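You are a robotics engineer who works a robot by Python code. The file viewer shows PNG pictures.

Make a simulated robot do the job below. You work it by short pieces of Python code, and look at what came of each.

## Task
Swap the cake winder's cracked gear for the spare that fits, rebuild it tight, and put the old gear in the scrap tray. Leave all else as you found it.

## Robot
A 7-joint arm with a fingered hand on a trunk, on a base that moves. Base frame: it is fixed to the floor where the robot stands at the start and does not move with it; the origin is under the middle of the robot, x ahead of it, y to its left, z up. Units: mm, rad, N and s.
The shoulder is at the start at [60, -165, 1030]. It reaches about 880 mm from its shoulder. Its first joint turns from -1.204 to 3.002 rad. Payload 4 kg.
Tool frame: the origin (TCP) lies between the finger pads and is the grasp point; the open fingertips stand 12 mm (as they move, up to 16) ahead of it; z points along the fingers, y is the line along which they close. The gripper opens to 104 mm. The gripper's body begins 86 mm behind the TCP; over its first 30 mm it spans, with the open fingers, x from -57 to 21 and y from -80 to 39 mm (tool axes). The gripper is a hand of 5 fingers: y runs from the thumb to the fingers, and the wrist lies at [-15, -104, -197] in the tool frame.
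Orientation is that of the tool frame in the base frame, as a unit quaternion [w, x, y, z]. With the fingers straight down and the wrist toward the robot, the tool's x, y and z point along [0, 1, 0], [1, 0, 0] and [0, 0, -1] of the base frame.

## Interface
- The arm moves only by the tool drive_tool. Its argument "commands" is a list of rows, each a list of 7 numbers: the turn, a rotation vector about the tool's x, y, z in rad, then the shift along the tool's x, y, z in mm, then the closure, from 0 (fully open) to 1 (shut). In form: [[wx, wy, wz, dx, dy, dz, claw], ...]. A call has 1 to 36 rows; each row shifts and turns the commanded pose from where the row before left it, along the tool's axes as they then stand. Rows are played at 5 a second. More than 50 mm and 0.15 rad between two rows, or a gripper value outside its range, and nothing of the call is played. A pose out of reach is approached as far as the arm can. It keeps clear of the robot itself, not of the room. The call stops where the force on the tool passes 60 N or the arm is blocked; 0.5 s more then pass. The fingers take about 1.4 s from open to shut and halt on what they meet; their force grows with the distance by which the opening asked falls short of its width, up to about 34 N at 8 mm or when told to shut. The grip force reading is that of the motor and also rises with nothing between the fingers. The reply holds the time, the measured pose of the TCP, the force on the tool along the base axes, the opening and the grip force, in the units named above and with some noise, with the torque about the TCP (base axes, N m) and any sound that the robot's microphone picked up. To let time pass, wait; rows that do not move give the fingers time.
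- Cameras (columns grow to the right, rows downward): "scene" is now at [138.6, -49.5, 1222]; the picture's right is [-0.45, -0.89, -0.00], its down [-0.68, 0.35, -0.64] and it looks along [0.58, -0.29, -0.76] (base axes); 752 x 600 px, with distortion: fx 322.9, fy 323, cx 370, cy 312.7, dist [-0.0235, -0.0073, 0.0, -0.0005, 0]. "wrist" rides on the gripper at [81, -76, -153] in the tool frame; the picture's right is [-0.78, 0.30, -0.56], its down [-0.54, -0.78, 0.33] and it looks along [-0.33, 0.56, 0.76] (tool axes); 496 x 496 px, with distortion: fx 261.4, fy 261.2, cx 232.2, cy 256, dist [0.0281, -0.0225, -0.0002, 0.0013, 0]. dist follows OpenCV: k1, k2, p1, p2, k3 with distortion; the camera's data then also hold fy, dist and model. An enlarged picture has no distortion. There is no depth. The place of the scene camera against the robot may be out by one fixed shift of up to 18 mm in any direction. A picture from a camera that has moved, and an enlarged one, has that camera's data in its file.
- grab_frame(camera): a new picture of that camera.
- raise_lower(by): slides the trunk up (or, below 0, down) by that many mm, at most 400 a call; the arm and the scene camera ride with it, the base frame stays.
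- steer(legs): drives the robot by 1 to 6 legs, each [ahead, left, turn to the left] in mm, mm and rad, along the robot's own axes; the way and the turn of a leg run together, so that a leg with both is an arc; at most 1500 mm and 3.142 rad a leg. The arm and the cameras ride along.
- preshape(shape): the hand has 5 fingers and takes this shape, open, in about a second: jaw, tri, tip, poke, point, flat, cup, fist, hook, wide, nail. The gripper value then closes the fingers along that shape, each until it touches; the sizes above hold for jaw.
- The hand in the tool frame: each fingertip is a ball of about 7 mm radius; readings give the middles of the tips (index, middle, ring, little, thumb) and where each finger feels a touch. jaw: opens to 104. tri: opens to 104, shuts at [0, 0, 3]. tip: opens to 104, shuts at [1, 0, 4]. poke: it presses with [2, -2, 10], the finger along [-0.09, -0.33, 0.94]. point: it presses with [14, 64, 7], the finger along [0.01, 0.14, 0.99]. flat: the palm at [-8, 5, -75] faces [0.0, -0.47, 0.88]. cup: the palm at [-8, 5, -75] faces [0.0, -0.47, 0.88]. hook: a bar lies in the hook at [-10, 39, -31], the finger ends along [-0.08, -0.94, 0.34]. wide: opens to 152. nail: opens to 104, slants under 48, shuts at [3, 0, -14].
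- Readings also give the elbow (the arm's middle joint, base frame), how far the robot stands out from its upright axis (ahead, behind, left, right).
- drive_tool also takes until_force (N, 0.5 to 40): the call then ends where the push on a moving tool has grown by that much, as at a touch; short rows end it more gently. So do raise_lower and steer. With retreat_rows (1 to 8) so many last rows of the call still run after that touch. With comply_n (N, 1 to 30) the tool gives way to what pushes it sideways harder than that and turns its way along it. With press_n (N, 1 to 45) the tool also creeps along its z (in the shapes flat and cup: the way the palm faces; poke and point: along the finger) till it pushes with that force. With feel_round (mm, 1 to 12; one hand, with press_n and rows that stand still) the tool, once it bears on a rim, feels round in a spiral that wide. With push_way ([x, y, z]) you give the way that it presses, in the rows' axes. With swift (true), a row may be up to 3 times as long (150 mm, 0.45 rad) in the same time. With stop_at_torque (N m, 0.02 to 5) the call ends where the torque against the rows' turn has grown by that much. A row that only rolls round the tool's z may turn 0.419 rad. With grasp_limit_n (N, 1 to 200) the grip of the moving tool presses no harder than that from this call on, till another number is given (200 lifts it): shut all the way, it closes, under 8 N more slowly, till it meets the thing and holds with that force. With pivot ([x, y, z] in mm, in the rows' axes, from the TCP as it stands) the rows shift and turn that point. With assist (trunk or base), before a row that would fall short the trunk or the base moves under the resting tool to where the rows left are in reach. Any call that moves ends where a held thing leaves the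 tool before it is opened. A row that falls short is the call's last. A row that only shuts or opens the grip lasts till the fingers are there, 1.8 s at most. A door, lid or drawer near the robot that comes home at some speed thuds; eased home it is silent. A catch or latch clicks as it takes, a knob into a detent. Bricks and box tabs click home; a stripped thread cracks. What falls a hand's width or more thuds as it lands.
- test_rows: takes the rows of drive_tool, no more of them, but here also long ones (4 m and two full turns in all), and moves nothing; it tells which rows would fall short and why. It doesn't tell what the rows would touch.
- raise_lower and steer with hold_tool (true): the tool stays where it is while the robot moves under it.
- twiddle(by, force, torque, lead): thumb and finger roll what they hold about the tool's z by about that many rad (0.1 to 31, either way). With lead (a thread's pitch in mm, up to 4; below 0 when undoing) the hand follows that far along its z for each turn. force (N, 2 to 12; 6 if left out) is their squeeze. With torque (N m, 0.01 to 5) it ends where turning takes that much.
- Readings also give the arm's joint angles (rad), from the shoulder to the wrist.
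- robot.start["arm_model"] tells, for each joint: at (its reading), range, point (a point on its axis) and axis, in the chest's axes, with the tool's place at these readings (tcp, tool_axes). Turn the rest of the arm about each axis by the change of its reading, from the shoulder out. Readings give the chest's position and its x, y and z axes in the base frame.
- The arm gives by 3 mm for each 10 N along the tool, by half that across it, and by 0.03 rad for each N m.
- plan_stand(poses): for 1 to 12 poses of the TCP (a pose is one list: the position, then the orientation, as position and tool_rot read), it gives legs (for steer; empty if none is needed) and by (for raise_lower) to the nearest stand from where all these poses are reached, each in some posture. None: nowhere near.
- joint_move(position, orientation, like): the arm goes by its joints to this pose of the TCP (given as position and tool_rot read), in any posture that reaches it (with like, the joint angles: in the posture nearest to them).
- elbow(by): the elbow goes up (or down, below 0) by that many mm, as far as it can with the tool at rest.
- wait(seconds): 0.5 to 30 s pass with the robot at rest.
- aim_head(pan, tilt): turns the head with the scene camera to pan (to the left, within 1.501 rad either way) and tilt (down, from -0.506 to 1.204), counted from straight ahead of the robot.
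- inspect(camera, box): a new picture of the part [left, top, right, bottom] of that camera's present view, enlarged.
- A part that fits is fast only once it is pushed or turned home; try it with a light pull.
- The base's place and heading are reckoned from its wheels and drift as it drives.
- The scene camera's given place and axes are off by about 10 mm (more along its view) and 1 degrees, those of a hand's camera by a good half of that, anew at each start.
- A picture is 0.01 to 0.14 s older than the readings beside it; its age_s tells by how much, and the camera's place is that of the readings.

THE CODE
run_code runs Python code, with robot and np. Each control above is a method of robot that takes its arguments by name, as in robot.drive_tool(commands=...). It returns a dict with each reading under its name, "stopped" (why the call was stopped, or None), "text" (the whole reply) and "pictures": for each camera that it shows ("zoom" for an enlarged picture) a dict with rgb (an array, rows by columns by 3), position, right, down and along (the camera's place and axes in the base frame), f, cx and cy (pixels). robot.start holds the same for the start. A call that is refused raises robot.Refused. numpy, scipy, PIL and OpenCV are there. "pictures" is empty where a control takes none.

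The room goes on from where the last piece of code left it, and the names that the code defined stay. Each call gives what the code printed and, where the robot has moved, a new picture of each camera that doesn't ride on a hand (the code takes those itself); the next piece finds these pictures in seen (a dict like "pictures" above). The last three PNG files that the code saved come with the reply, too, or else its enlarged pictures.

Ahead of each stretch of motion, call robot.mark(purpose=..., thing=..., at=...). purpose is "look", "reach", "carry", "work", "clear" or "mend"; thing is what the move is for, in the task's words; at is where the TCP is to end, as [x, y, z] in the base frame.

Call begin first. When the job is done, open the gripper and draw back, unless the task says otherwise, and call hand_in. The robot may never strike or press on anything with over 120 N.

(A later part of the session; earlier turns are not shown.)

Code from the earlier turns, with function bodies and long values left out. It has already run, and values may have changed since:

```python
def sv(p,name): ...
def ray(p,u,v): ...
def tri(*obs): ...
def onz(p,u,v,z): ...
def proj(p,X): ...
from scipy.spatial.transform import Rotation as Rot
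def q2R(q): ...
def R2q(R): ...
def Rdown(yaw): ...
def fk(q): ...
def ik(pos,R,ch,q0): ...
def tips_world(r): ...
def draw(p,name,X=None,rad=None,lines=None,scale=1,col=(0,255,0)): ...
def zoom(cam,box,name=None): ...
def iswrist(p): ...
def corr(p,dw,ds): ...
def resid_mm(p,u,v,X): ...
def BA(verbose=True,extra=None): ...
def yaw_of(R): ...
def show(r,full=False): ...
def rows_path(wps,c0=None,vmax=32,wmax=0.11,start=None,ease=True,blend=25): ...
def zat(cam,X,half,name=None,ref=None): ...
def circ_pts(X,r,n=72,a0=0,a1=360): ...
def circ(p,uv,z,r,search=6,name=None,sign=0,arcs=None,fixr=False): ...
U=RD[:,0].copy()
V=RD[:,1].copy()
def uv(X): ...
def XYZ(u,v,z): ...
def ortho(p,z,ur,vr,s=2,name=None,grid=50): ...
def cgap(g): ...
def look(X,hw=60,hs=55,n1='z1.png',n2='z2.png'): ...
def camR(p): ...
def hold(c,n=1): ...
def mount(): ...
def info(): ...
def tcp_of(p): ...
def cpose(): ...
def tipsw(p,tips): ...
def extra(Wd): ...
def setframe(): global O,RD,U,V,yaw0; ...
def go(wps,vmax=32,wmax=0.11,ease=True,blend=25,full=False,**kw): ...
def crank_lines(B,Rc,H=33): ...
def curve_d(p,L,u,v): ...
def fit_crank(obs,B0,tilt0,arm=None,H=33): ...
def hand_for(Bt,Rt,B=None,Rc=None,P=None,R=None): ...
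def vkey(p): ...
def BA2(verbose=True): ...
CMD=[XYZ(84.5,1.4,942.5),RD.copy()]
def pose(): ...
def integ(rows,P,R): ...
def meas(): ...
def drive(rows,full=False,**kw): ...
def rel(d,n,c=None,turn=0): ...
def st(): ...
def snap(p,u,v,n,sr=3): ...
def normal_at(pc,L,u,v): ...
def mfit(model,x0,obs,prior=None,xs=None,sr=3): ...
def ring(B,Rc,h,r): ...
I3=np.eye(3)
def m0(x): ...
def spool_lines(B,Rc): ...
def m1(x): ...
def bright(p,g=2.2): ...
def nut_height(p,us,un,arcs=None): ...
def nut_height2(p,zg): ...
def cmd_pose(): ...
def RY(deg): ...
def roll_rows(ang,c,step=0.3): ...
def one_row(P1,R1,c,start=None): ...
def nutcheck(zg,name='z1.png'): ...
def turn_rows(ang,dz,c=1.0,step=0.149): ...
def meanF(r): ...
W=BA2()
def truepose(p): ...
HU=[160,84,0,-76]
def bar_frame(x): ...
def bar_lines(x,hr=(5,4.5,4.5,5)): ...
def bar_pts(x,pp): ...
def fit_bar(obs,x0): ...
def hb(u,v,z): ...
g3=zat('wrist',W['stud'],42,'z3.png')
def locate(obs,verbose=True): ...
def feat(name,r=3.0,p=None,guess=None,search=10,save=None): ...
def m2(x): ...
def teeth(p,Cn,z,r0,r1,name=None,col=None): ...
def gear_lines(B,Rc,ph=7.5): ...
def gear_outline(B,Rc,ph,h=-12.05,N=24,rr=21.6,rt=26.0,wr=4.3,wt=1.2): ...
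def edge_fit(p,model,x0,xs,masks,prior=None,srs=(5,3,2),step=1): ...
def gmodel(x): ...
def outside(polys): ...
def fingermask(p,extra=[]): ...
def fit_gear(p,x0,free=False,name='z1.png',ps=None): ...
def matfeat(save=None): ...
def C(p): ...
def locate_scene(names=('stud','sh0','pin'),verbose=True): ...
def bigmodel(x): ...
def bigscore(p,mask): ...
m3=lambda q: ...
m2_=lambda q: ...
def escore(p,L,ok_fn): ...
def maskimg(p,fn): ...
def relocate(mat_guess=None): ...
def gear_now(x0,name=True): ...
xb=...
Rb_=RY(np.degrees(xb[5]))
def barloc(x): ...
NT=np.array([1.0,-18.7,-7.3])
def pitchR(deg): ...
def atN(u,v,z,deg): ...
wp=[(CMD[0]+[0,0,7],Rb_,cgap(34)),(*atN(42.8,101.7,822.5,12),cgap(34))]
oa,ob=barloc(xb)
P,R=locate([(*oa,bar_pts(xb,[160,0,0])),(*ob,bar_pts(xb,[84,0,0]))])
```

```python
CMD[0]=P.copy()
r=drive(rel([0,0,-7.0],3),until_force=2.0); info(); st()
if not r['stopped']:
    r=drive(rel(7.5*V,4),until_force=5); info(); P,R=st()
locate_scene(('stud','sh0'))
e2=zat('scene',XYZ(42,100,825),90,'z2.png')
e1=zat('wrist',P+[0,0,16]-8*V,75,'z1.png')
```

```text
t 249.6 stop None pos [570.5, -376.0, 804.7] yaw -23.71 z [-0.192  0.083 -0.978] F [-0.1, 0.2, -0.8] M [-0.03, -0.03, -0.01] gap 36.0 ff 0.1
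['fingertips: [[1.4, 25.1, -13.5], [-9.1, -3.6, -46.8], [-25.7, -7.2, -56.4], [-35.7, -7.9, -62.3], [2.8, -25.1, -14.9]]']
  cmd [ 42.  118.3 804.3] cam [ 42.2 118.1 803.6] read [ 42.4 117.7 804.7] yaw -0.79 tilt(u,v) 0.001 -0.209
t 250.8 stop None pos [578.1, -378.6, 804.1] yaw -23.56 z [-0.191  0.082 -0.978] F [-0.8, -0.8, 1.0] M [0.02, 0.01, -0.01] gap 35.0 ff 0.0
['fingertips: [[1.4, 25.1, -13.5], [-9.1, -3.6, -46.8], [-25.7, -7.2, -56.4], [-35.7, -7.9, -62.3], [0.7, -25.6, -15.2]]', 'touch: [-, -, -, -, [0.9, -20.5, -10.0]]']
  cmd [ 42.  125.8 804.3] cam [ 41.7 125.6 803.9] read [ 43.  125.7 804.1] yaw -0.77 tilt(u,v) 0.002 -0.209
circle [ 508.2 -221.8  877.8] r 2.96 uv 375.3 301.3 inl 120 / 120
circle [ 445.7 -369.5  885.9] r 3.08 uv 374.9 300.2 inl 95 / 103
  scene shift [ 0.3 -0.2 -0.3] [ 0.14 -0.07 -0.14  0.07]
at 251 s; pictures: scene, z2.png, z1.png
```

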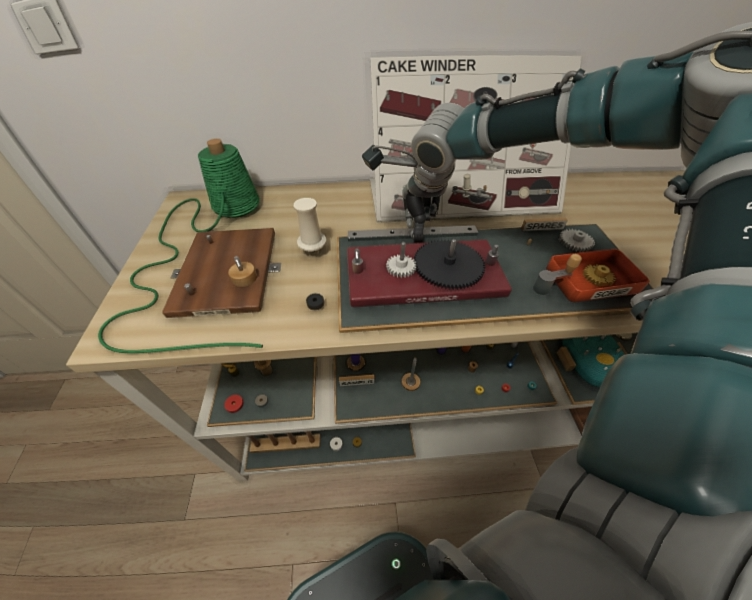

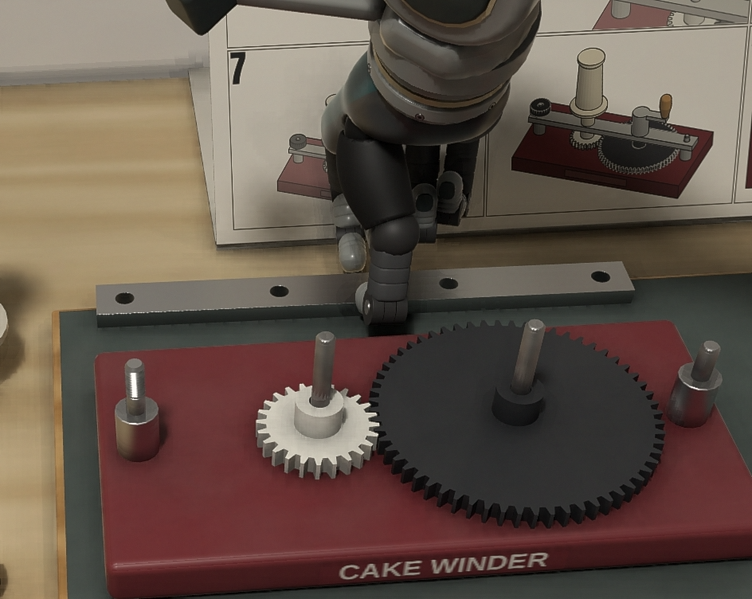

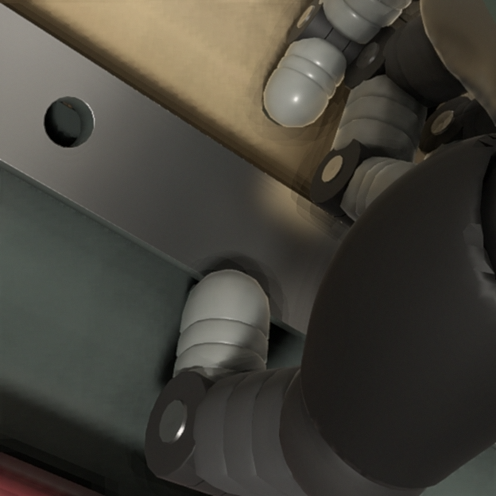

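```python
oc=[circ(e2,q,819.4,4.6,search=3) for q in [(124,298),(279,291),(448,283),(600,276)]]
x0=xb.copy(); x0[1]+=5
oa,ob=barloc(x0)
xb=fit_bar([(e2,[h,0,0],o[1],o[2],.5) for h,o in zip(HU,oc)]+[(oa[0],[160,0,0],oa[1],oa[2],1),(ob[0],[84,0,0],ob[1],ob[2],1)],x0)
P,R=locate([(*oa,bar_pts(xb,[160,0,0])),(*ob,bar_pts(xb,[84,0,0]))]); CMD[0]=P.copy()
Rb_=RY(np.degrees(xb[5])); nf=uv(bar_pts(xb,[42,-12,0])); print('near face',nf,'nail',uv(P+R@NT))
r=go([(*atN(xb[0]-0.2,nf[1]-2.3,813.5,0),cgap(34))],vmax=3,wmax=0.06,ease=False); info(); st()
r=drive(rel([0,0,-6],4),until_force=1.5); info(); P,R=st()
e1=zat('wrist',P+[0,0,16]-4*V,75,'z1.png'); e2=zat('scene',P+[0,0,16],52,'z2.png')
```

```text
circle [ 620.6 -268.8  819.4] r 4.54 uv 124.3 297.9 inl 119 / 120
circle [ 589.9 -338.3  819.4] r 4.55 uv 278.8 290.9 inl 118 / 120
circle [ 556.1 -415.2  819.4] r 4.55 uv 448.2 283.2 inl 115 / 120
circle [ 525.5 -484.8  819.4] r 4.56 uv 600.2 276.2 inl 111 / 120
circle [ 621.3 -269.   819.5] r 4.65 uv 260.0 246.4 inl 120 / 120
circle [ 590.7 -338.   819.5] r 4.63 uv 246.8 246.0 inl 120 / 120
bar centre [ 42.7 120.7 819.2] roll,pitch,yaw deg [ 0.   -0.18 -1.07] res [-0.1  0.  -0.1 -0.1 -0.1 -0.   0.   0.   0.2  0.2  0.3  0.3  0. ]
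holes [[160.7, 122.9, 818.8], [84.7, 121.5, 819.0], [0.7, 119.9, 819.3], [-75.3, 118.5, 819.5]]
  shift [-0.3 -0.2  0.4] res [ 0.   -0.04  0.01  0.05] true TCP [ 41.3 125.5 804.3] cmd [ 42.  125.8 804.3]
near face [ 42.9 108.7 819.2] nail [ 42.6 108.7 815.3]
t 252.1 stop None pos [577.8, -379.5, 805.8] yaw -23.92 z [-0.001 -0.003 -1.   ] F [0.1, -0.2, -0.2] M [-0.02, -0.03, 0.02] gap 34.5 ff 0.1
['fingertips: [[1.4, 25.1, -13.5], [-9.1, -3.6, -46.8], [-25.7, -7.2, -56.4], [-35.7, -7.9, -62.3], [2.0, -25.3, -15.2]]']
  cmd [ 41.1 125.1 806.2] cam [ 41.3 125.3 805.6] read [ 42.  125.8 805.8] yaw -1.01 tilt(u,v) -0.005 0.002
t 253.4 stop stopped in row 4: the force on the tool changed by as much as was asked; the commanded pose now lies on the row's line, as far along as the tool got pos [578.7, -381.3, 802.6] yaw -23.92 z [-0.002 -0.004 -1.   ] F [0.1, -0.2, -0.1] M [0.0, -0.02, -0.01] gap 34.6 ff 0.1
['fingertips: [[1.4, 25.1, -13.5], [-9.1, -3.6, -46.8], [-25.7, -7.2, -56.4], [-35.7, -7.9, -62.3], [2.0, -25.3, -15.2]]', "stopped in row 4: the force on the tool changed by as much as was asked; the commanded pose now lies on the row's line, as far along as the tool got"]
  cmd [ 41.1 125.1 802.4] cam [ 41.2 125.9 802.3] read [ 40.7 127.3 802.6] yaw -1.12 tilt(u,v) -0.005 0.002
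at 253 s; pictures: scene, z1.png, z2.png
```

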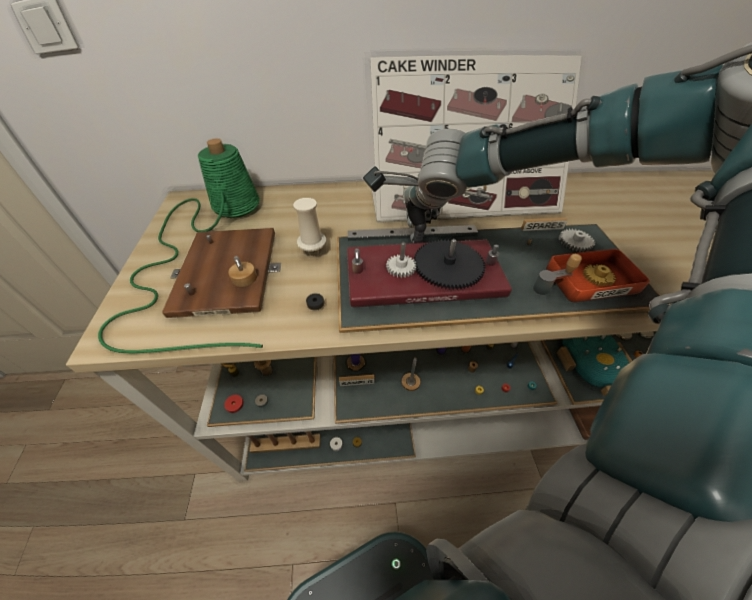

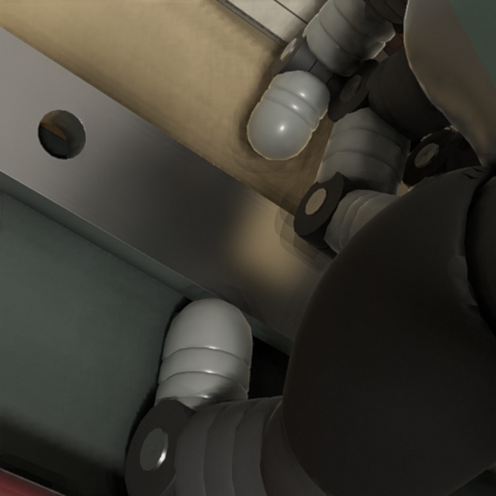

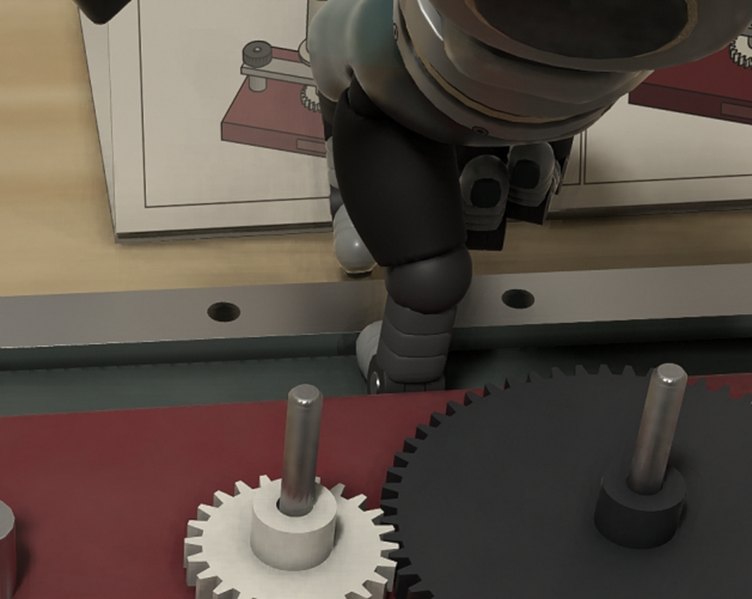

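```python
rows=rel(-4.3*V,3)
for i,g in enumerate([31,28,25]): rows[i][6]=cgap(g)
r=drive(rows+hold(1.0),grasp_limit_n=8); info(); P,R=st()
e1=zat('wrist',P+[0,0,16],75,'z1.png'); e2=zat('scene',P+[0,0,16],52,'z2.png')
```

```text
t 255.4 stop None pos [573.6, -378.2, 804.4] yaw -23.92 z [-0.001 -0.003 -1.   ] F [-0.8, -0.4, 0.3] M [-0.02, -0.02, -0.02] gap 19.6 ff 7.6
['fingertips: [[2.8, 17.5, -14.6], [-8.6, -3.4, -52.9], [-25.2, -6.9, -60.6], [-35.9, -8.2, -67.0], [1.5, -18.8, -15.2]]', 'touch: [[-0.3, 11.8, -10.9], -, -, -, [0.8, -11.5, -12.1]]']
  cmd [ 41.1 120.8 802.4] cam [ 41.4 120.8 803.9] read [ 41.6 121.4 804.4] yaw -1.16 tilt(u,v) -0.005 0.002
at 255 s; pictures: scene, z1.png, z2.png
```

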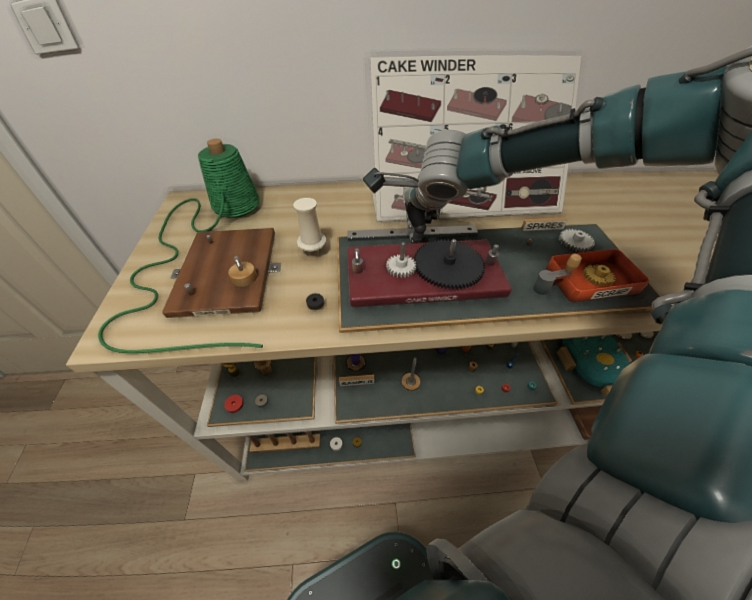

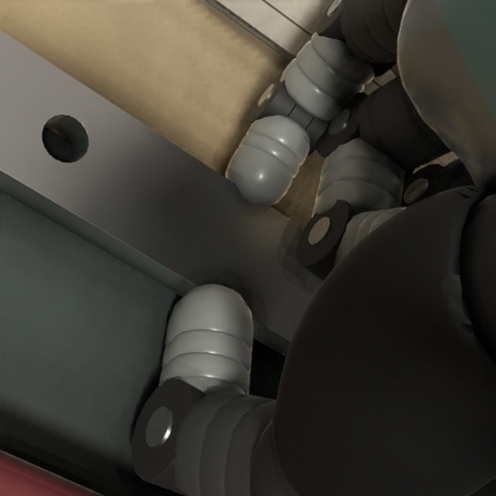

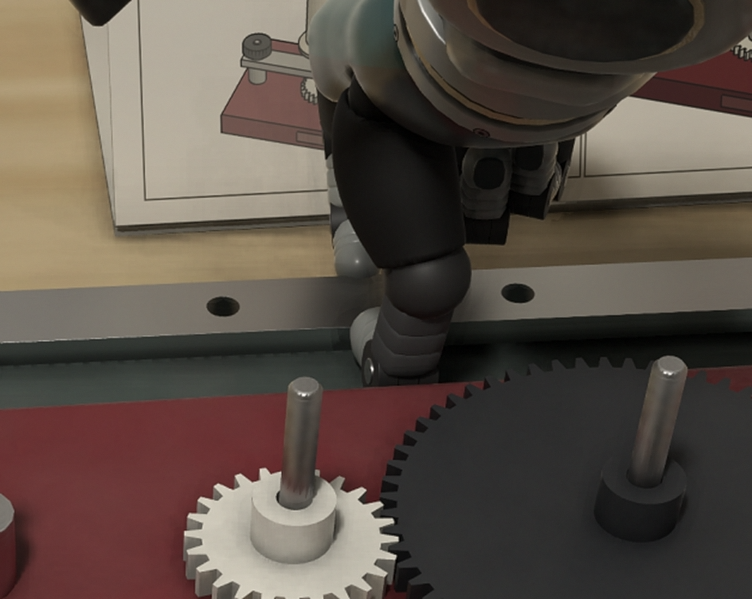

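```python
robot.mark(purpose='carry',thing='bridge',at=XYZ(41,0.5,847).round(0).tolist())
r=drive(rel([0,0,16],2)+hold(1.0,2)); info(); P,R=st()
e1=zat('wrist',P+60*U+[0,0,16],85,'z1.png'); e2=zat('scene',XYZ(42,100,835),90,'z2.png')
```

```text
t 256.4 stop None pos [574.5, -377.9, 818.9] yaw -23.92 z [-0.002 -0.001 -1.   ] F [0.4, -0.6, -1.3] M [0.02, 0.04, -0.01] gap 18.4 ff 7.9
['mean force: [-0.04, 0.04, -1.3]', 'fingertips: [[2.6, 16.8, -13.3], [-9.6, -2.2, -58.7], [-24.7, -5.0, -65.2], [-37.0, -6.3, -70.5], [1.5, -18.8, -15.2]]', 'touch: [[0.8, 11.8, -10.9], -, -, -, [0.9, -10.9, -11.1]]']
  cmd [ 41.1 120.8 818.4] cam [ 40.6 121.7 818.4] read [ 42.2 122.1 818.9] yaw -1.13 tilt(u,v) -0.004 0.001
at 256 s; pictures: scene, z1.png, z2.png
```

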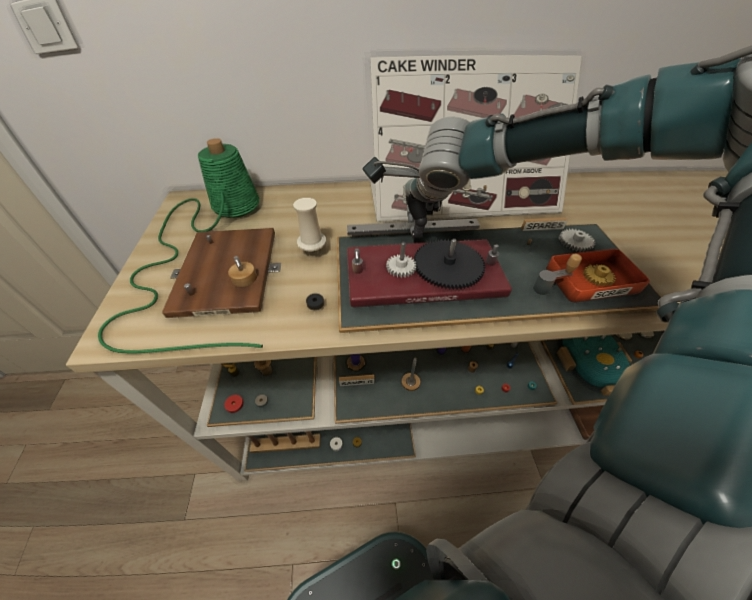

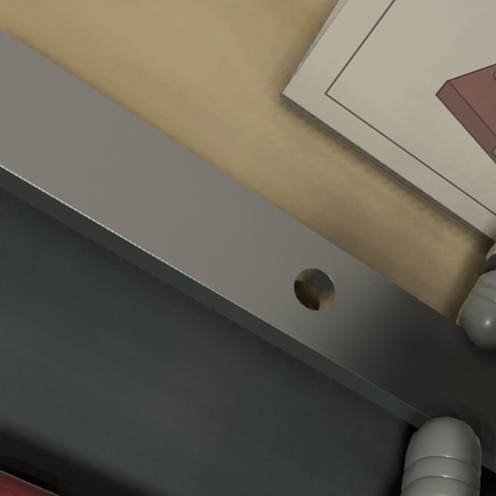

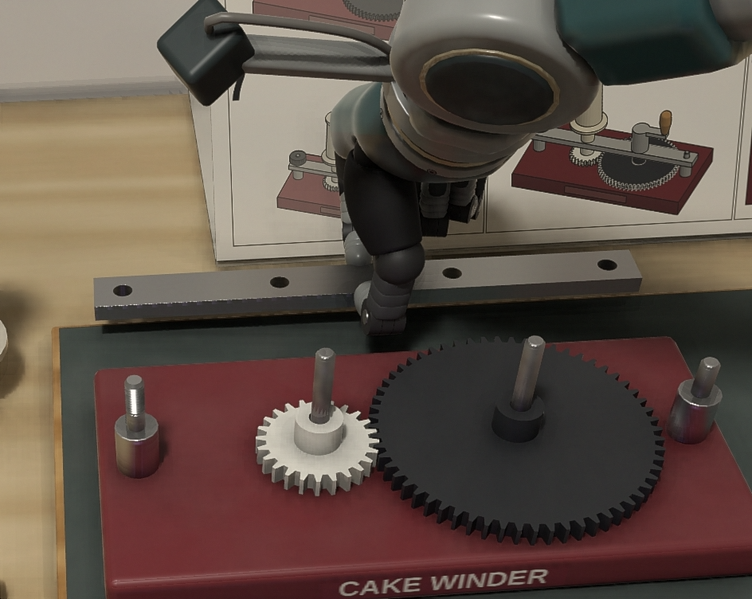

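```python
r=go([(XYZ(41,120.8,892),RY(-0.5),1.0),(XYZ(40.7,0.3,892),RY(0),1.0),(XYZ(40.7,0.3,884),RY(0),1.0)],vmax=18,blend=30); info(); P,R=st()
def measure_bar(x0,names=('z1.png','z2.png'),scn=('sh0','stud','pin')):
    obs=[]; x0=np.array(x0,float)
    for h in HU:
        p=zat('scene',bar_pts(x0,[h,0,0]),52); o=circ(p,proj(C(p),bar_pts(x0,[h,0,0]))[0],bar_pts(x0,[h,0,0])[2],4.6,search=7); obs.append((p,[h,0,0],o[1],o[2],.35))
    for h in HU[:2]:
        p=zat('wrist',bar_pts(x0,[h,0,0]),42); o=circ(p,proj(C(p),bar_pts(x0,[h,0,0]))[0],bar_pts(x0,[h,0,0])[2],4.6,search=20); obs.append((p,[h,0,0],o[1],o[2],.35))
    x=fit_bar(obs,x0); return x
e2=zat('scene',XYZ(42,0,885),95,'z2.png'); e1=zat('wrist',XYZ(120,0,885),85,'z1.png')
```

```text
t 259.6 stop None pos [463.4, -332.3, 885.8] yaw -23.10 z [ 0.003 -0.001 -1.   ] F [0.8, 0.2, -1.8] M [0.02, 0.02, -0.02] gap 18.4 ff 8.4
['fingertips: [[2.6, 16.8, -13.3], [-9.6, -2.2, -58.7], [-24.7, -5.0, -65.2], [-37.0, -6.3, -70.5], [1.5, -18.8, -15.2]]', 'touch: [[1.4, 11.9, -10.4], -, -, -, [1.1, -12.4, -10.8]]']
  cmd [ 40.7   0.3 884. ] cam [ 40.2   2.1 884.7] read [ 40.9   2.  885.8] yaw -0.13 tilt(u,v) -0.001 0.001
at 260 s; pictures: scene, z2.png, z1.png
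```

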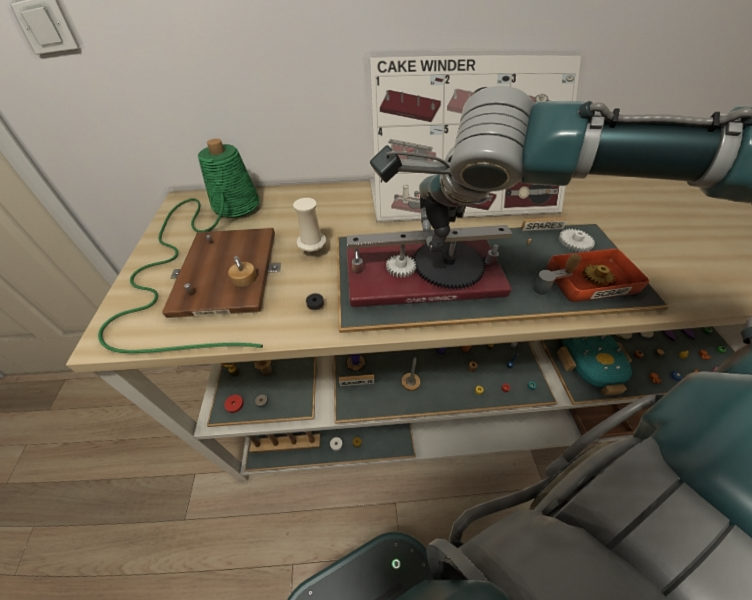

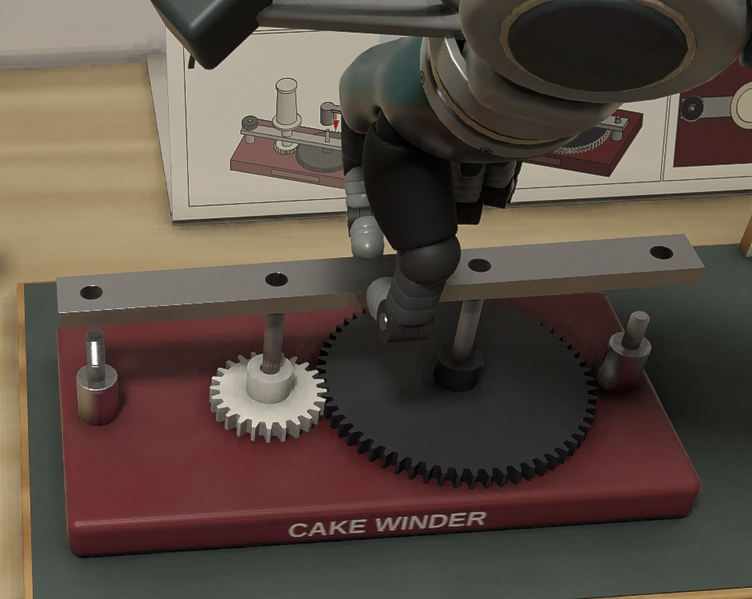

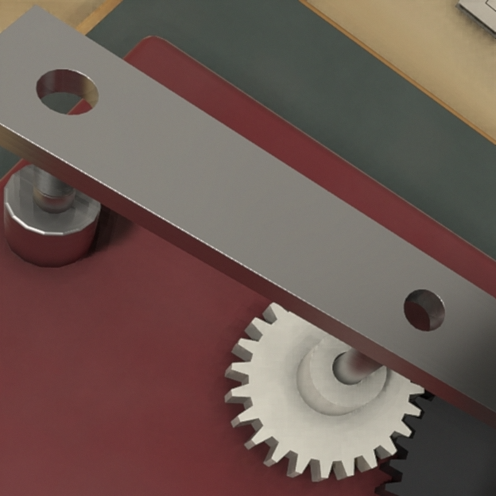

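```python
def mpost(x): return [ring(XYZ(x[0],x[1],0),I3,x[2],x[3]),ring(XYZ(x[0],x[1],0),I3,x[4],x[3])]
print('post from earlier view')
def arcmask(p,Cn,a0,a1):
    c=proj(C(p),Cn)[0]
    return lambda q:((np.degrees(np.arctan2(q[:,1]-c[1],q[:,0]-c[0]))-a0)%360)<((a1-a0)%360)
op=circ(g3,(193,305),853.7,10,search=6); Xp=onz(C(g3),op[1],op[2],853.7); print(uv(Xp))
def matobs():
    pm_=zat('wrist',W['matBL'],42)
    def mm(x): 
        X=W['matBL']+x[0]*U+x[1]*V
        return [X-np.linspace(1,22,16)[:,None]*V, X-np.linspace(1,14,12)[:,None]*U]
    g=pm_['rgb'].astype(float); m=((g[...,0]-g[...,1])<0).astype(np.float32)*255
    pk=dict(pm_); pk.pop('_s',None); pk['rgb']=np.dstack([m]*3)
    x=edge_fit(pk,mm,[0,0],[1,1],lambda p,i,q:np.ones(len(q),bool),srs=(16,6,3))
    q=proj(C(pm_),W['matBL']+x[0]*U+x[1]*V)[0]; return (pm_,q[0],q[1],W['matBL'])
def bigobs():
    p=zat('wrist',XYZ(42,-40,841),50); c=proj(C(p),XYZ(0,0,841))[0]
    def mk(p_,i,q):
        X=np.array([uv(onz(C(p),a,b,841)) for a,b in q]); return (X[:,1]<-22)&(X[:,0]>22)
    return p,mk
mo=matobs()
pp=zat('wrist',Xp,42,'z1.png'); o=circ(pp,proj(C(pp),Xp)[0],853.7,10,search=14,arcs=[(115,315)],name='z1.png')
pg=zat('wrist',XYZ(84,-5,845),50)
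def mkg(p_,i,q):
    X=np.array([uv(onz(C(pg),a,b,841)) for a,b in q]); return (i==2)&(X[:,1]<2)&(X[:,0]>68)
xg5=edge_fit(pg,gmodel,[84.1,0.3,852.9,7.4,0,0],[1,1,1,2,.02,.02],mkg,prior=lambda x:np.array([(x[2]-852.9)/0.01,x[4]/0.001,x[5]/0.001]),srs=(12,6,3,2)); print(xg5)
qg=proj(C(pg),XYZ(xg5[0],xg5[1],840.85))[0]
draw(C(pg),'z2.png',lines=gmodel(xg5))
P,R=locate([mo,(*o,Xp),(pg,qg[0],qg[1],XYZ(84.1,0.3,840.85))])
locate_scene(('pin',))
```

```text
post from earlier view
circle [ 508.5 -221.7  853.7] r 10.08 uv 193.6 303.6 inl 23 / 23
[160.3   0.5 853.7]
  edge fit n 26 inl 26 med 0.23
circle [ 508.6 -223.2  853.7] r 8.79 uv 265.4 249.8 inl 49 / 55
  edge fit n 39 inl 23 med 0.45
[ 83.534   0.408 852.9     7.035   0.      0.   ]
  shift [-0.4  1.1  0.9] res [ 0.17  0.14 -0.45  0.06  0.27 -0.21] true TCP [ 41.    1.4 885.6] cmd [ 40.7   0.3 884. ]
circle [ 416.3 -440.1  869.9] r 2.99 uv 373.3 301.4 inl 114 / 115
  scene shift [ 0.1  0.4 -0.3] [-0.04  0.02]
at 260 s; pictures: z1.png, z2.png
```

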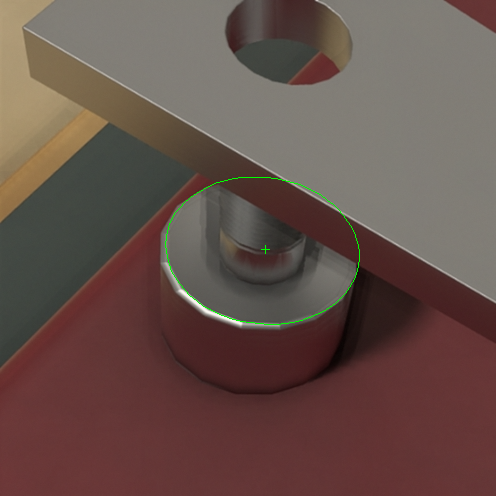

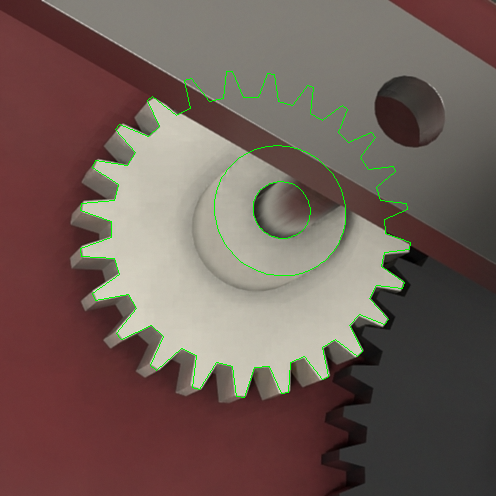

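```python
def mfoot(x): return [ring(XYZ(x[0],x[1],0),I3,853.7,x[2]),ring(XYZ(x[0],x[1],0),I3,831.5,x[3])]
obs=[(g3,0,[(167,305),(175,323),(195,333),(215,327)]),(g3,1,[(95,352),(105,385),(130,406),(160,412),(195,406),(215,392)])]
xf=mfit(mfoot,[160,0.2,4,9.5],obs); print(xf)
obs=[(pp,0,[(221,255),(235,277),(262,284),(290,276),(302,260)]),(pp,1,[(162,335),(178,367),(210,388),(250,394),(295,386),(330,360)])]
xf2=mfit(lambda x:mfoot([x[0],x[1],xf[2],xf[3]]),[160,0.2],obs); print(xf2)
q=proj(C(pp),XYZ(xf2[0],xf2[1],842))[0]
P,R=locate([mo,(pp,q[0],q[1],XYZ(xf[0],xf[1],842)),(pg,qg[0],qg[1],XYZ(84.1,0.3,840.85))])
xb=measure_bar([42,1.5,900,0,0,0])
draw(C(e1),'z1.png',lines=bar_lines(xb,[4.6]*4),scale=1.5); draw(C(e2),'z2.png',lines=bar_lines(xb,[4.6]*4),scale=1.5)
```

```text
fit rms 0.35 max 0.6
[159.87    0.648   3.582   8.835]
fit rms 2.21 max 5.5
[160.293   0.301]
  shift [0.  0.7 0.3] res [-0.2  -0.08  0.15  0.05  0.04  0.02] true TCP [ 40.8   1.9 885. ] cmd [ 40.7   0.3 884. ]
circle [ 510.2 -225.5  900. ] r 6.02 uv 389.1 296.8 inl 36 / 45
circle [ 478.3 -290.5  900. ] r 4.62 uv 369.6 304.8 inl 117 / 120
circle [ 447.1 -369.3  900. ] r 4.68 uv 374.2 301.9 inl 120 / 120
circle [ 418.6 -441.1  900. ] r 4.69 uv 374.0 295.3 inl 120 / 120
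circle [ 508.5 -222.6  900. ] r 4.58 uv 248.1 255.6 inl 120 / 120
circle [ 479.8 -291.7  900. ] r 4.62 uv 240.7 244.0 inl 120 / 120
bar centre [ 41.7   2.  899.7] roll,pitch,yaw deg [0.   0.04 0.3 ] res [-5.9  4.6  3.2 -3.6  1.5 -0.7 -1.1  1.9  0.5 -1.   2.6  0.7  0. ]
holes [[159.7, 1.4, 899.8], [83.7, 1.8, 899.7], [-0.3, 2.2, 899.7], [-76.3, 2.6, 899.6]]
at 260 s; pictures: z1.png, z2.png
```

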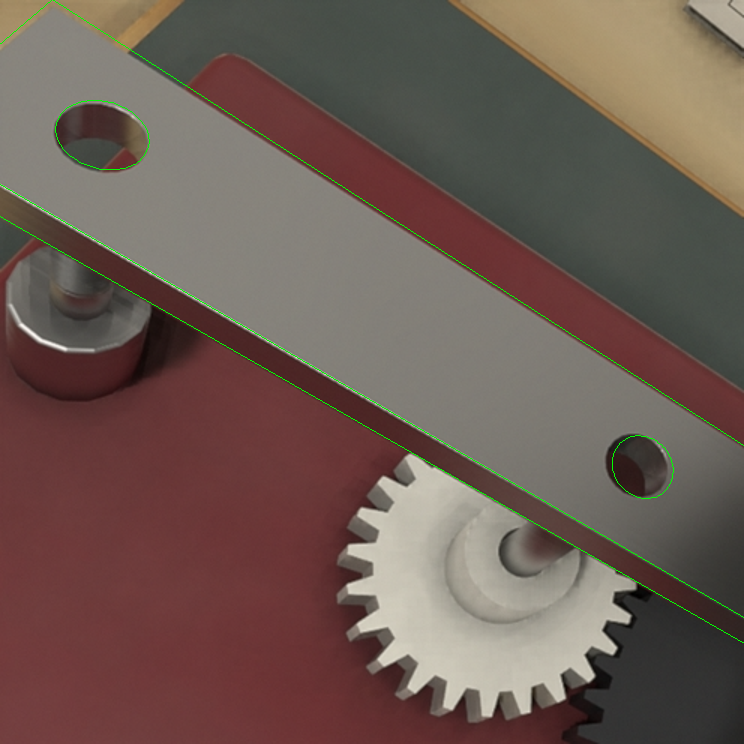

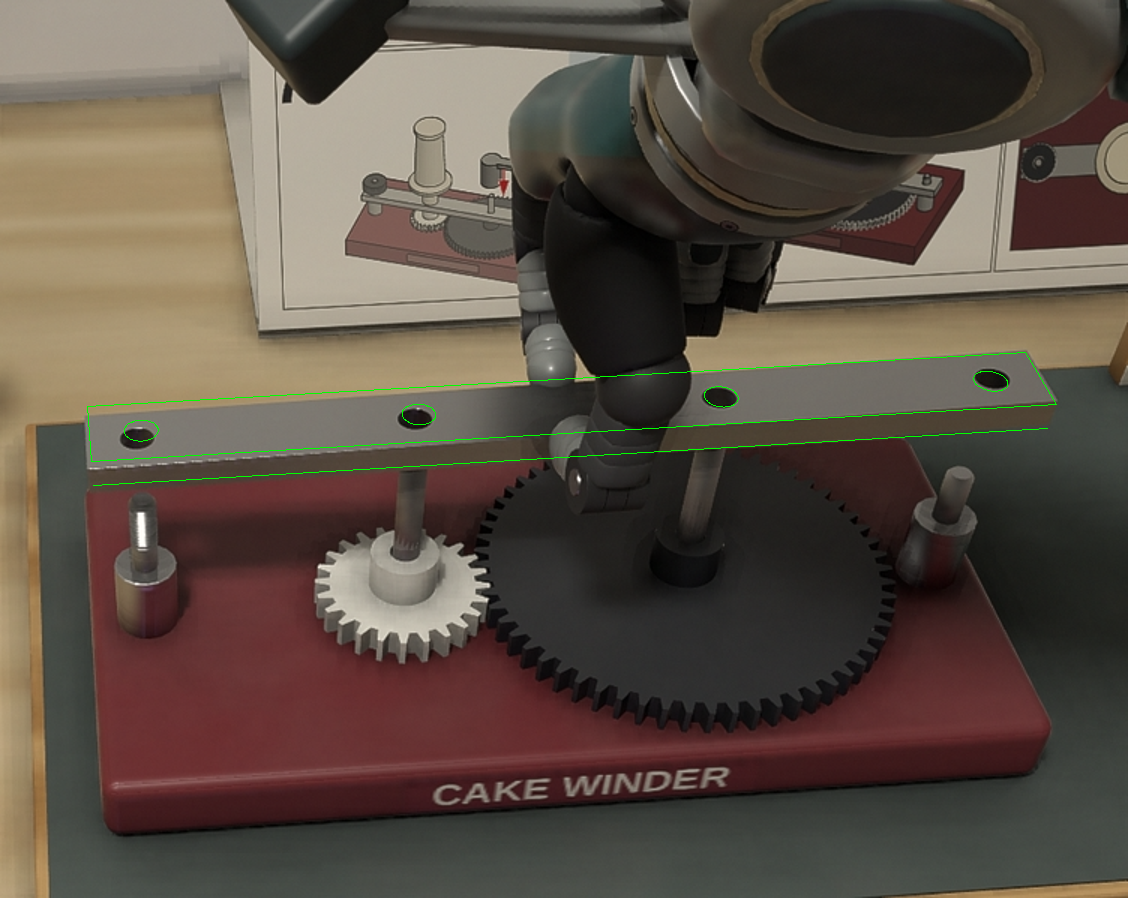

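```python
xb=measure_bar([42,2,899.5,0,np.radians(-1.0),0])
draw(C(e1),'z1.png',lines=bar_lines(xb,[4.6]*4),scale=1.5); draw(C(e2),'z2.png',lines=bar_lines(xb,[4.6]*4),scale=1.5)
```

```text
circle [ 509.2 -221.3  897.4] r 4.63 uv 374.4 306.9 inl 115 / 120
circle [ 479.7 -291.5  898.8] r 4.63 uv 369.6 304.7 inl 117 / 120
circle [ 446.9 -369.1  900.2] r 4.68 uv 374.2 301.9 inl 120 / 120
circle [ 417.2 -439.2  901.6] r 4.67 uv 373.9 302.4 inl 120 / 120
circle [ 510.  -222.4  897.4] r 4.66 uv 248.1 243.9 inl 120 / 120
circle [ 480.3 -292.2  898.8] r 4.66 uv 246.7 244.0 inl 120 / 120
bar centre [ 42.6   1.8 899. ] roll,pitch,yaw deg [ 0.   -1.37 -0.5 ] res [ 1.1 -0.4  0.1 -0.1 -0.3 -0.   0.1 -0.1  0.1  0.  -1.2 -0.   0. ]
holes [[160.6, 2.8, 896.2], [84.6, 2.1, 898.0], [0.6, 1.4, 900.0], [-75.3, 0.8, 901.9]]
at 260 s; pictures: z1.png, z2.png
```

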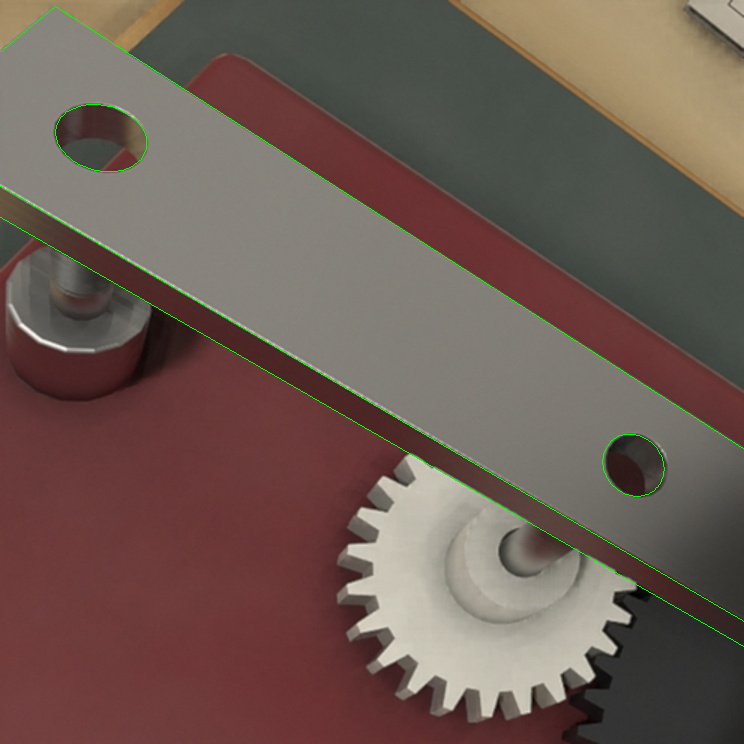

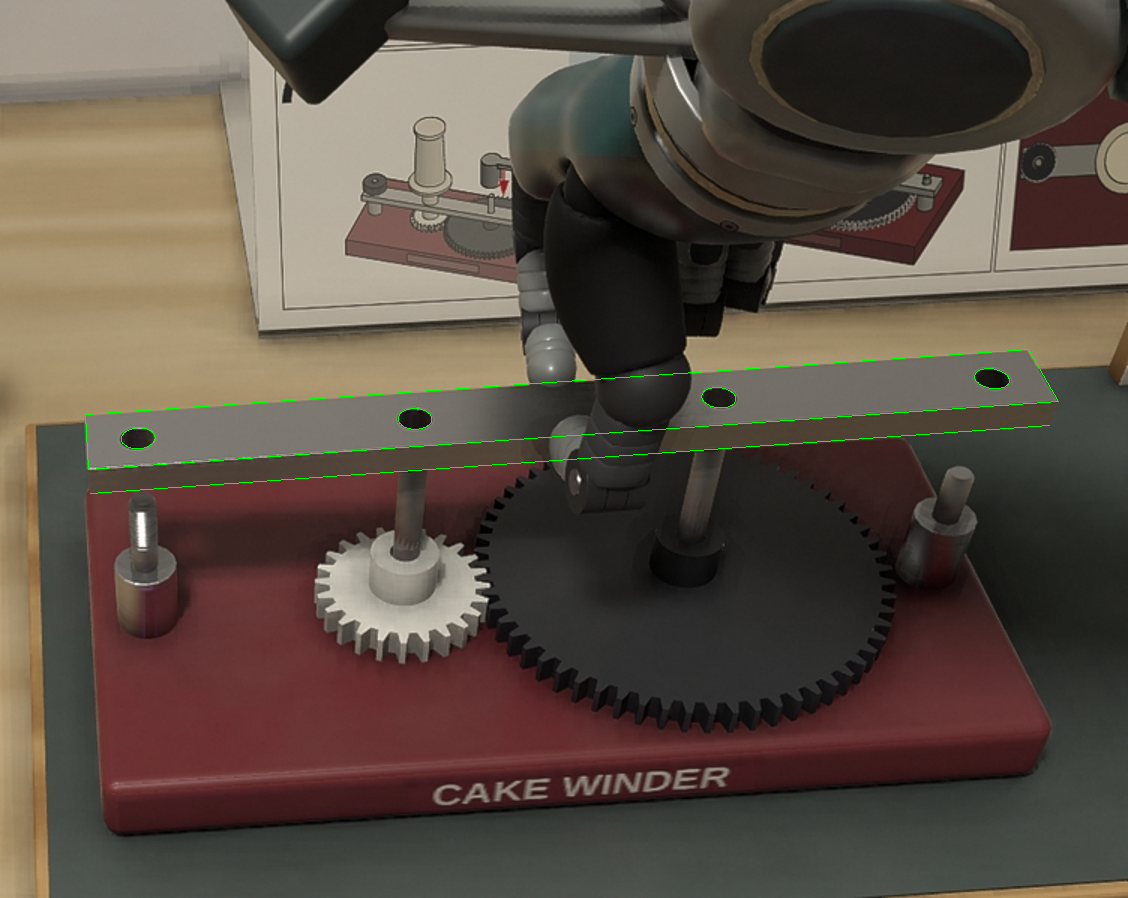

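```python
CMD[0]=P.copy(); CMD[1]=R.copy()
B,A_=bar_frame(xb)
Dn=Rot.from_rotvec(-xb[4]*V+np.array([0,0,-xb[5]])).as_matrix()
robot.mark(purpose='work',thing='bridge',at=XYZ(40.2,0.3,847).round(0).tolist())
r=go([(XYZ(42,0.2,896.0)+Dn@(P-B),Dn@R,1.0)],vmax=2.5,wmax=0.02,ease=False); st()
def reloc_bar():
    mo=matobs(); pg=zat('wrist',XYZ(84,-5,845),50)
    def mkg(p_,i,q):
        X=np.array([uv(onz(C(pg),a,b,841)) for a,b in q]); return (i==2)&(X[:,1]<-2)&(X[:,0]>68)
    x=edge_fit(pg,gmodel,[84.1,0.3,852.9,7.1,0,0],[1,1,1,2,.02,.02],mkg,prior=lambda x:np.array([(x[2]-852.9)/0.01,x[4]/0.001,x[5]/0.001]),srs=(12,6,3,2))
    qg=proj(C(pg),XYZ(x[0],x[1],840.85))[0]
    return locate([mo,(pg,qg[0],qg[1],XYZ(84.1,0.3,840.85))])
P,R=reloc_bar(); locate_scene(('pin',))
xb2=measure_bar([42,0.2,896,0,0,0])
```

```text
t 260.5 stop None pos [460.8, -330.3, 882.1] yaw -22.27 z [ 0.012  0.018 -1.   ] F [-1.2, 0.0, -1.6] M [0.02, -0.03, -0.05] gap 18.4 ff 8.3
  cmd [ 40.6   0.3 881.9] cam [ 41.2  -1.2 882.5] read [ 41.7  -1.1 882.1] yaw 0.67 tilt(u,v) 0.019 0.002
  edge fit n 26 inl 26 med 0.24
  edge fit n 39 inl 24 med 0.48
  shift [ 0.2 -0.5  0.3] res [-0.14  0.04  0.16 -0.04] true TCP [ 40.8  -0.7 882.8] cmd [ 40.6   0.3 881.9]
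circle [ 416.3 -440.   869.9] r 2.99 uv 372.8 301.3 inl 107 / 108
  scene shift [ 0.1  0.4 -0.3] [-0.04  0.02]
circle [ 506.8 -220.8  896. ] r 4.65 uv 377.3 304.4 inl 112 / 120
circle [ 477.9 -291.6  896. ] r 4.64 uv 373.0 304.5 inl 118 / 120
circle [ 445.9 -369.7  896. ] r 4.67 uv 375.6 297.0 inl 120 / 120
circle [ 417.  -440.4  896. ] r 4.65 uv 370.4 299.8 inl 120 / 120
circle [ 506.8 -221.   896. ] r 4.72 uv 230.5 257.2 inl 120 / 120
circle [ 477.7 -291.8  896. ] r 4.69 uv 246.3 255.7 inl 120 / 120
bar centre [ 42.2  -0.8 896.7] roll,pitch,yaw deg [ 0.   -0.23  0.35] res [ 0.9 -0.4 -0.1 -0.1 -0.4 -0.2  0.1 -0.   0.2  0.1 -1.1  0.1  0. ]
holes [[160.2, -1.5, 896.2], [84.2, -1.1, 896.5], [0.2, -0.5, 896.9], [-75.8, -0.1, 897.2]]
at 260 s; pictures: scene, 706_zoom.png, 708_zoom.png, 710_zoom.png
```

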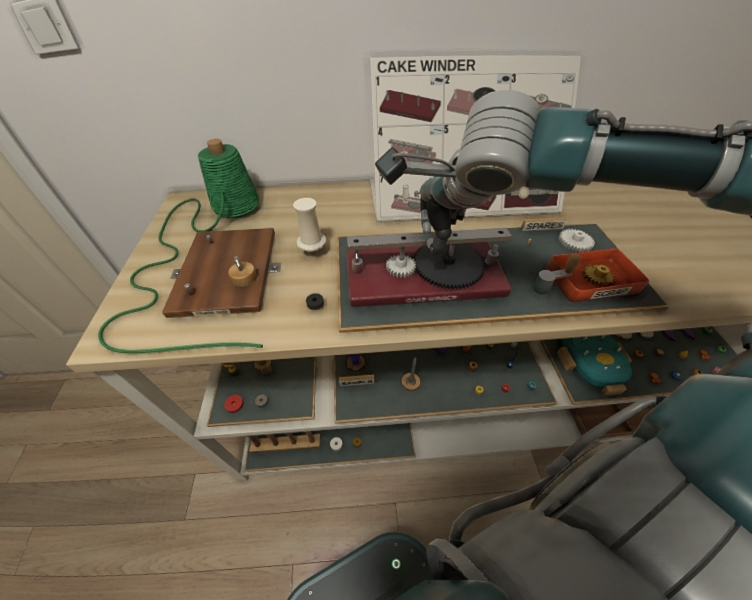

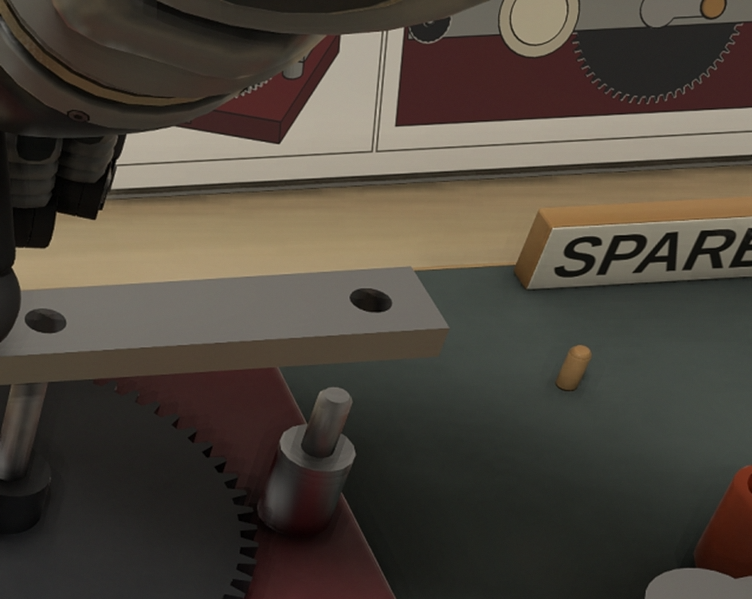

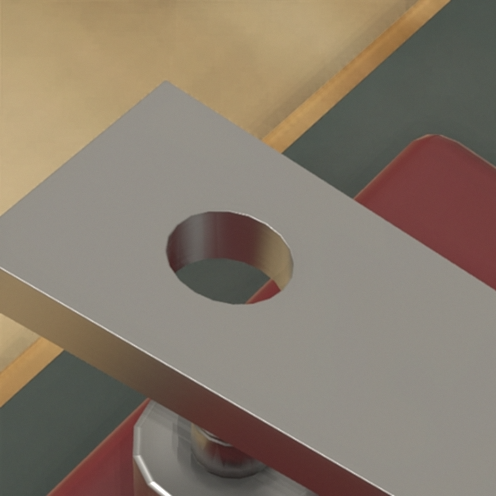

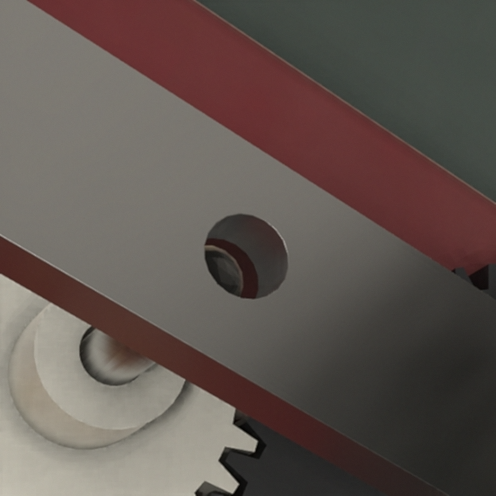

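```python
CMD[0]=P.copy()
r=drive(rel(0.8*V+np.array([0,0,-1.0]),1,turn=np.radians(0.25))+rel([0,0,-8],5),until_force=2.5); info(); st()
P,R=reloc_bar(); locate_scene(('pin',))
xb3=measure_bar([42,0.2,xb2[2]+P[2]-882.8,0,0,0])
e2=zat('scene',XYZ(42,0,875),95,'z2.png'); e1=zat('wrist',XYZ(120,0,885),85,'z1.png')
```

```text
t 262.0 stop None pos [461.3, -329.8, 873.2] yaw -22.84 z [ 0.008  0.02  -1.   ] F [-0.5, 0.0, -1.3] M [0.04, 0.0, 0.0] gap 18.4 ff 8.0
['fingertips: [[2.6, 16.8, -13.3], [-9.6, -2.2, -58.7], [-24.7, -5.0, -65.2], [-37.0, -6.3, -70.5], [1.5, -18.8, -15.2]]', 'touch: [[1.4, 11.7, -11.3], -, -, -, [1.2, -11.8, -11.8]]']
  cmd [ 40.8   0.1 873.8] cam [ 40.8   0.3 872.9] read [ 42.4  -0.9 873.2] yaw 0.20 tilt(u,v) 0.019 0.002
  edge fit n 26 inl 26 med 0.25
  edge fit n 39 inl 21 med 0.67
  shift [0.  0.1 0.7] res [-0.15  0.01  0.16 -0.02] true TCP [ 41.    0.3 873.6] cmd [ 40.8   0.1 873.8]
circle [ 416.3 -440.   869.9] r 3.02 uv 372.6 301.2 inl 49 / 50
  scene shift [ 0.1  0.3 -0.3] [-0.03  0.02]
circle [ 508.9 -221.6  887.5] r 4.64 uv 370.3 299.8 inl 120 / 120
circle [ 479.  -291.8  887.5] r 4.65 uv 375.5 296.5 inl 119 / 120
circle [ 446.  -369.3  887.5] r 4.64 uv 373.4 299.4 inl 120 / 120
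circle [ 416.4 -439.4  887.5] r 4.63 uv 372.3 304.2 inl 120 / 120
circle [ 508.5 -221.6  887.5] r 4.70 uv 242.5 243.0 inl 119 / 120
circle [ 478.8 -292.   887.5] r 4.66 uv 246.9 243.9 inl 113 / 120
bar centre [ 42.4   0.  887.9] roll,pitch,yaw deg [-0.   -0.03 -0.12] res [ 0.7  0.   0.1 -0.1 -0.3 -0.2  0.   0.   0.  -0.2 -0.6  0.1 -0. ]
holes [[160.4, 0.3, 887.9], [84.4, 0.1, 887.9], [0.4, -0.0, 888.0], [-75.6, -0.2, 888.0]]
at 262 s; pictures: scene, z2.png, z1.png
```

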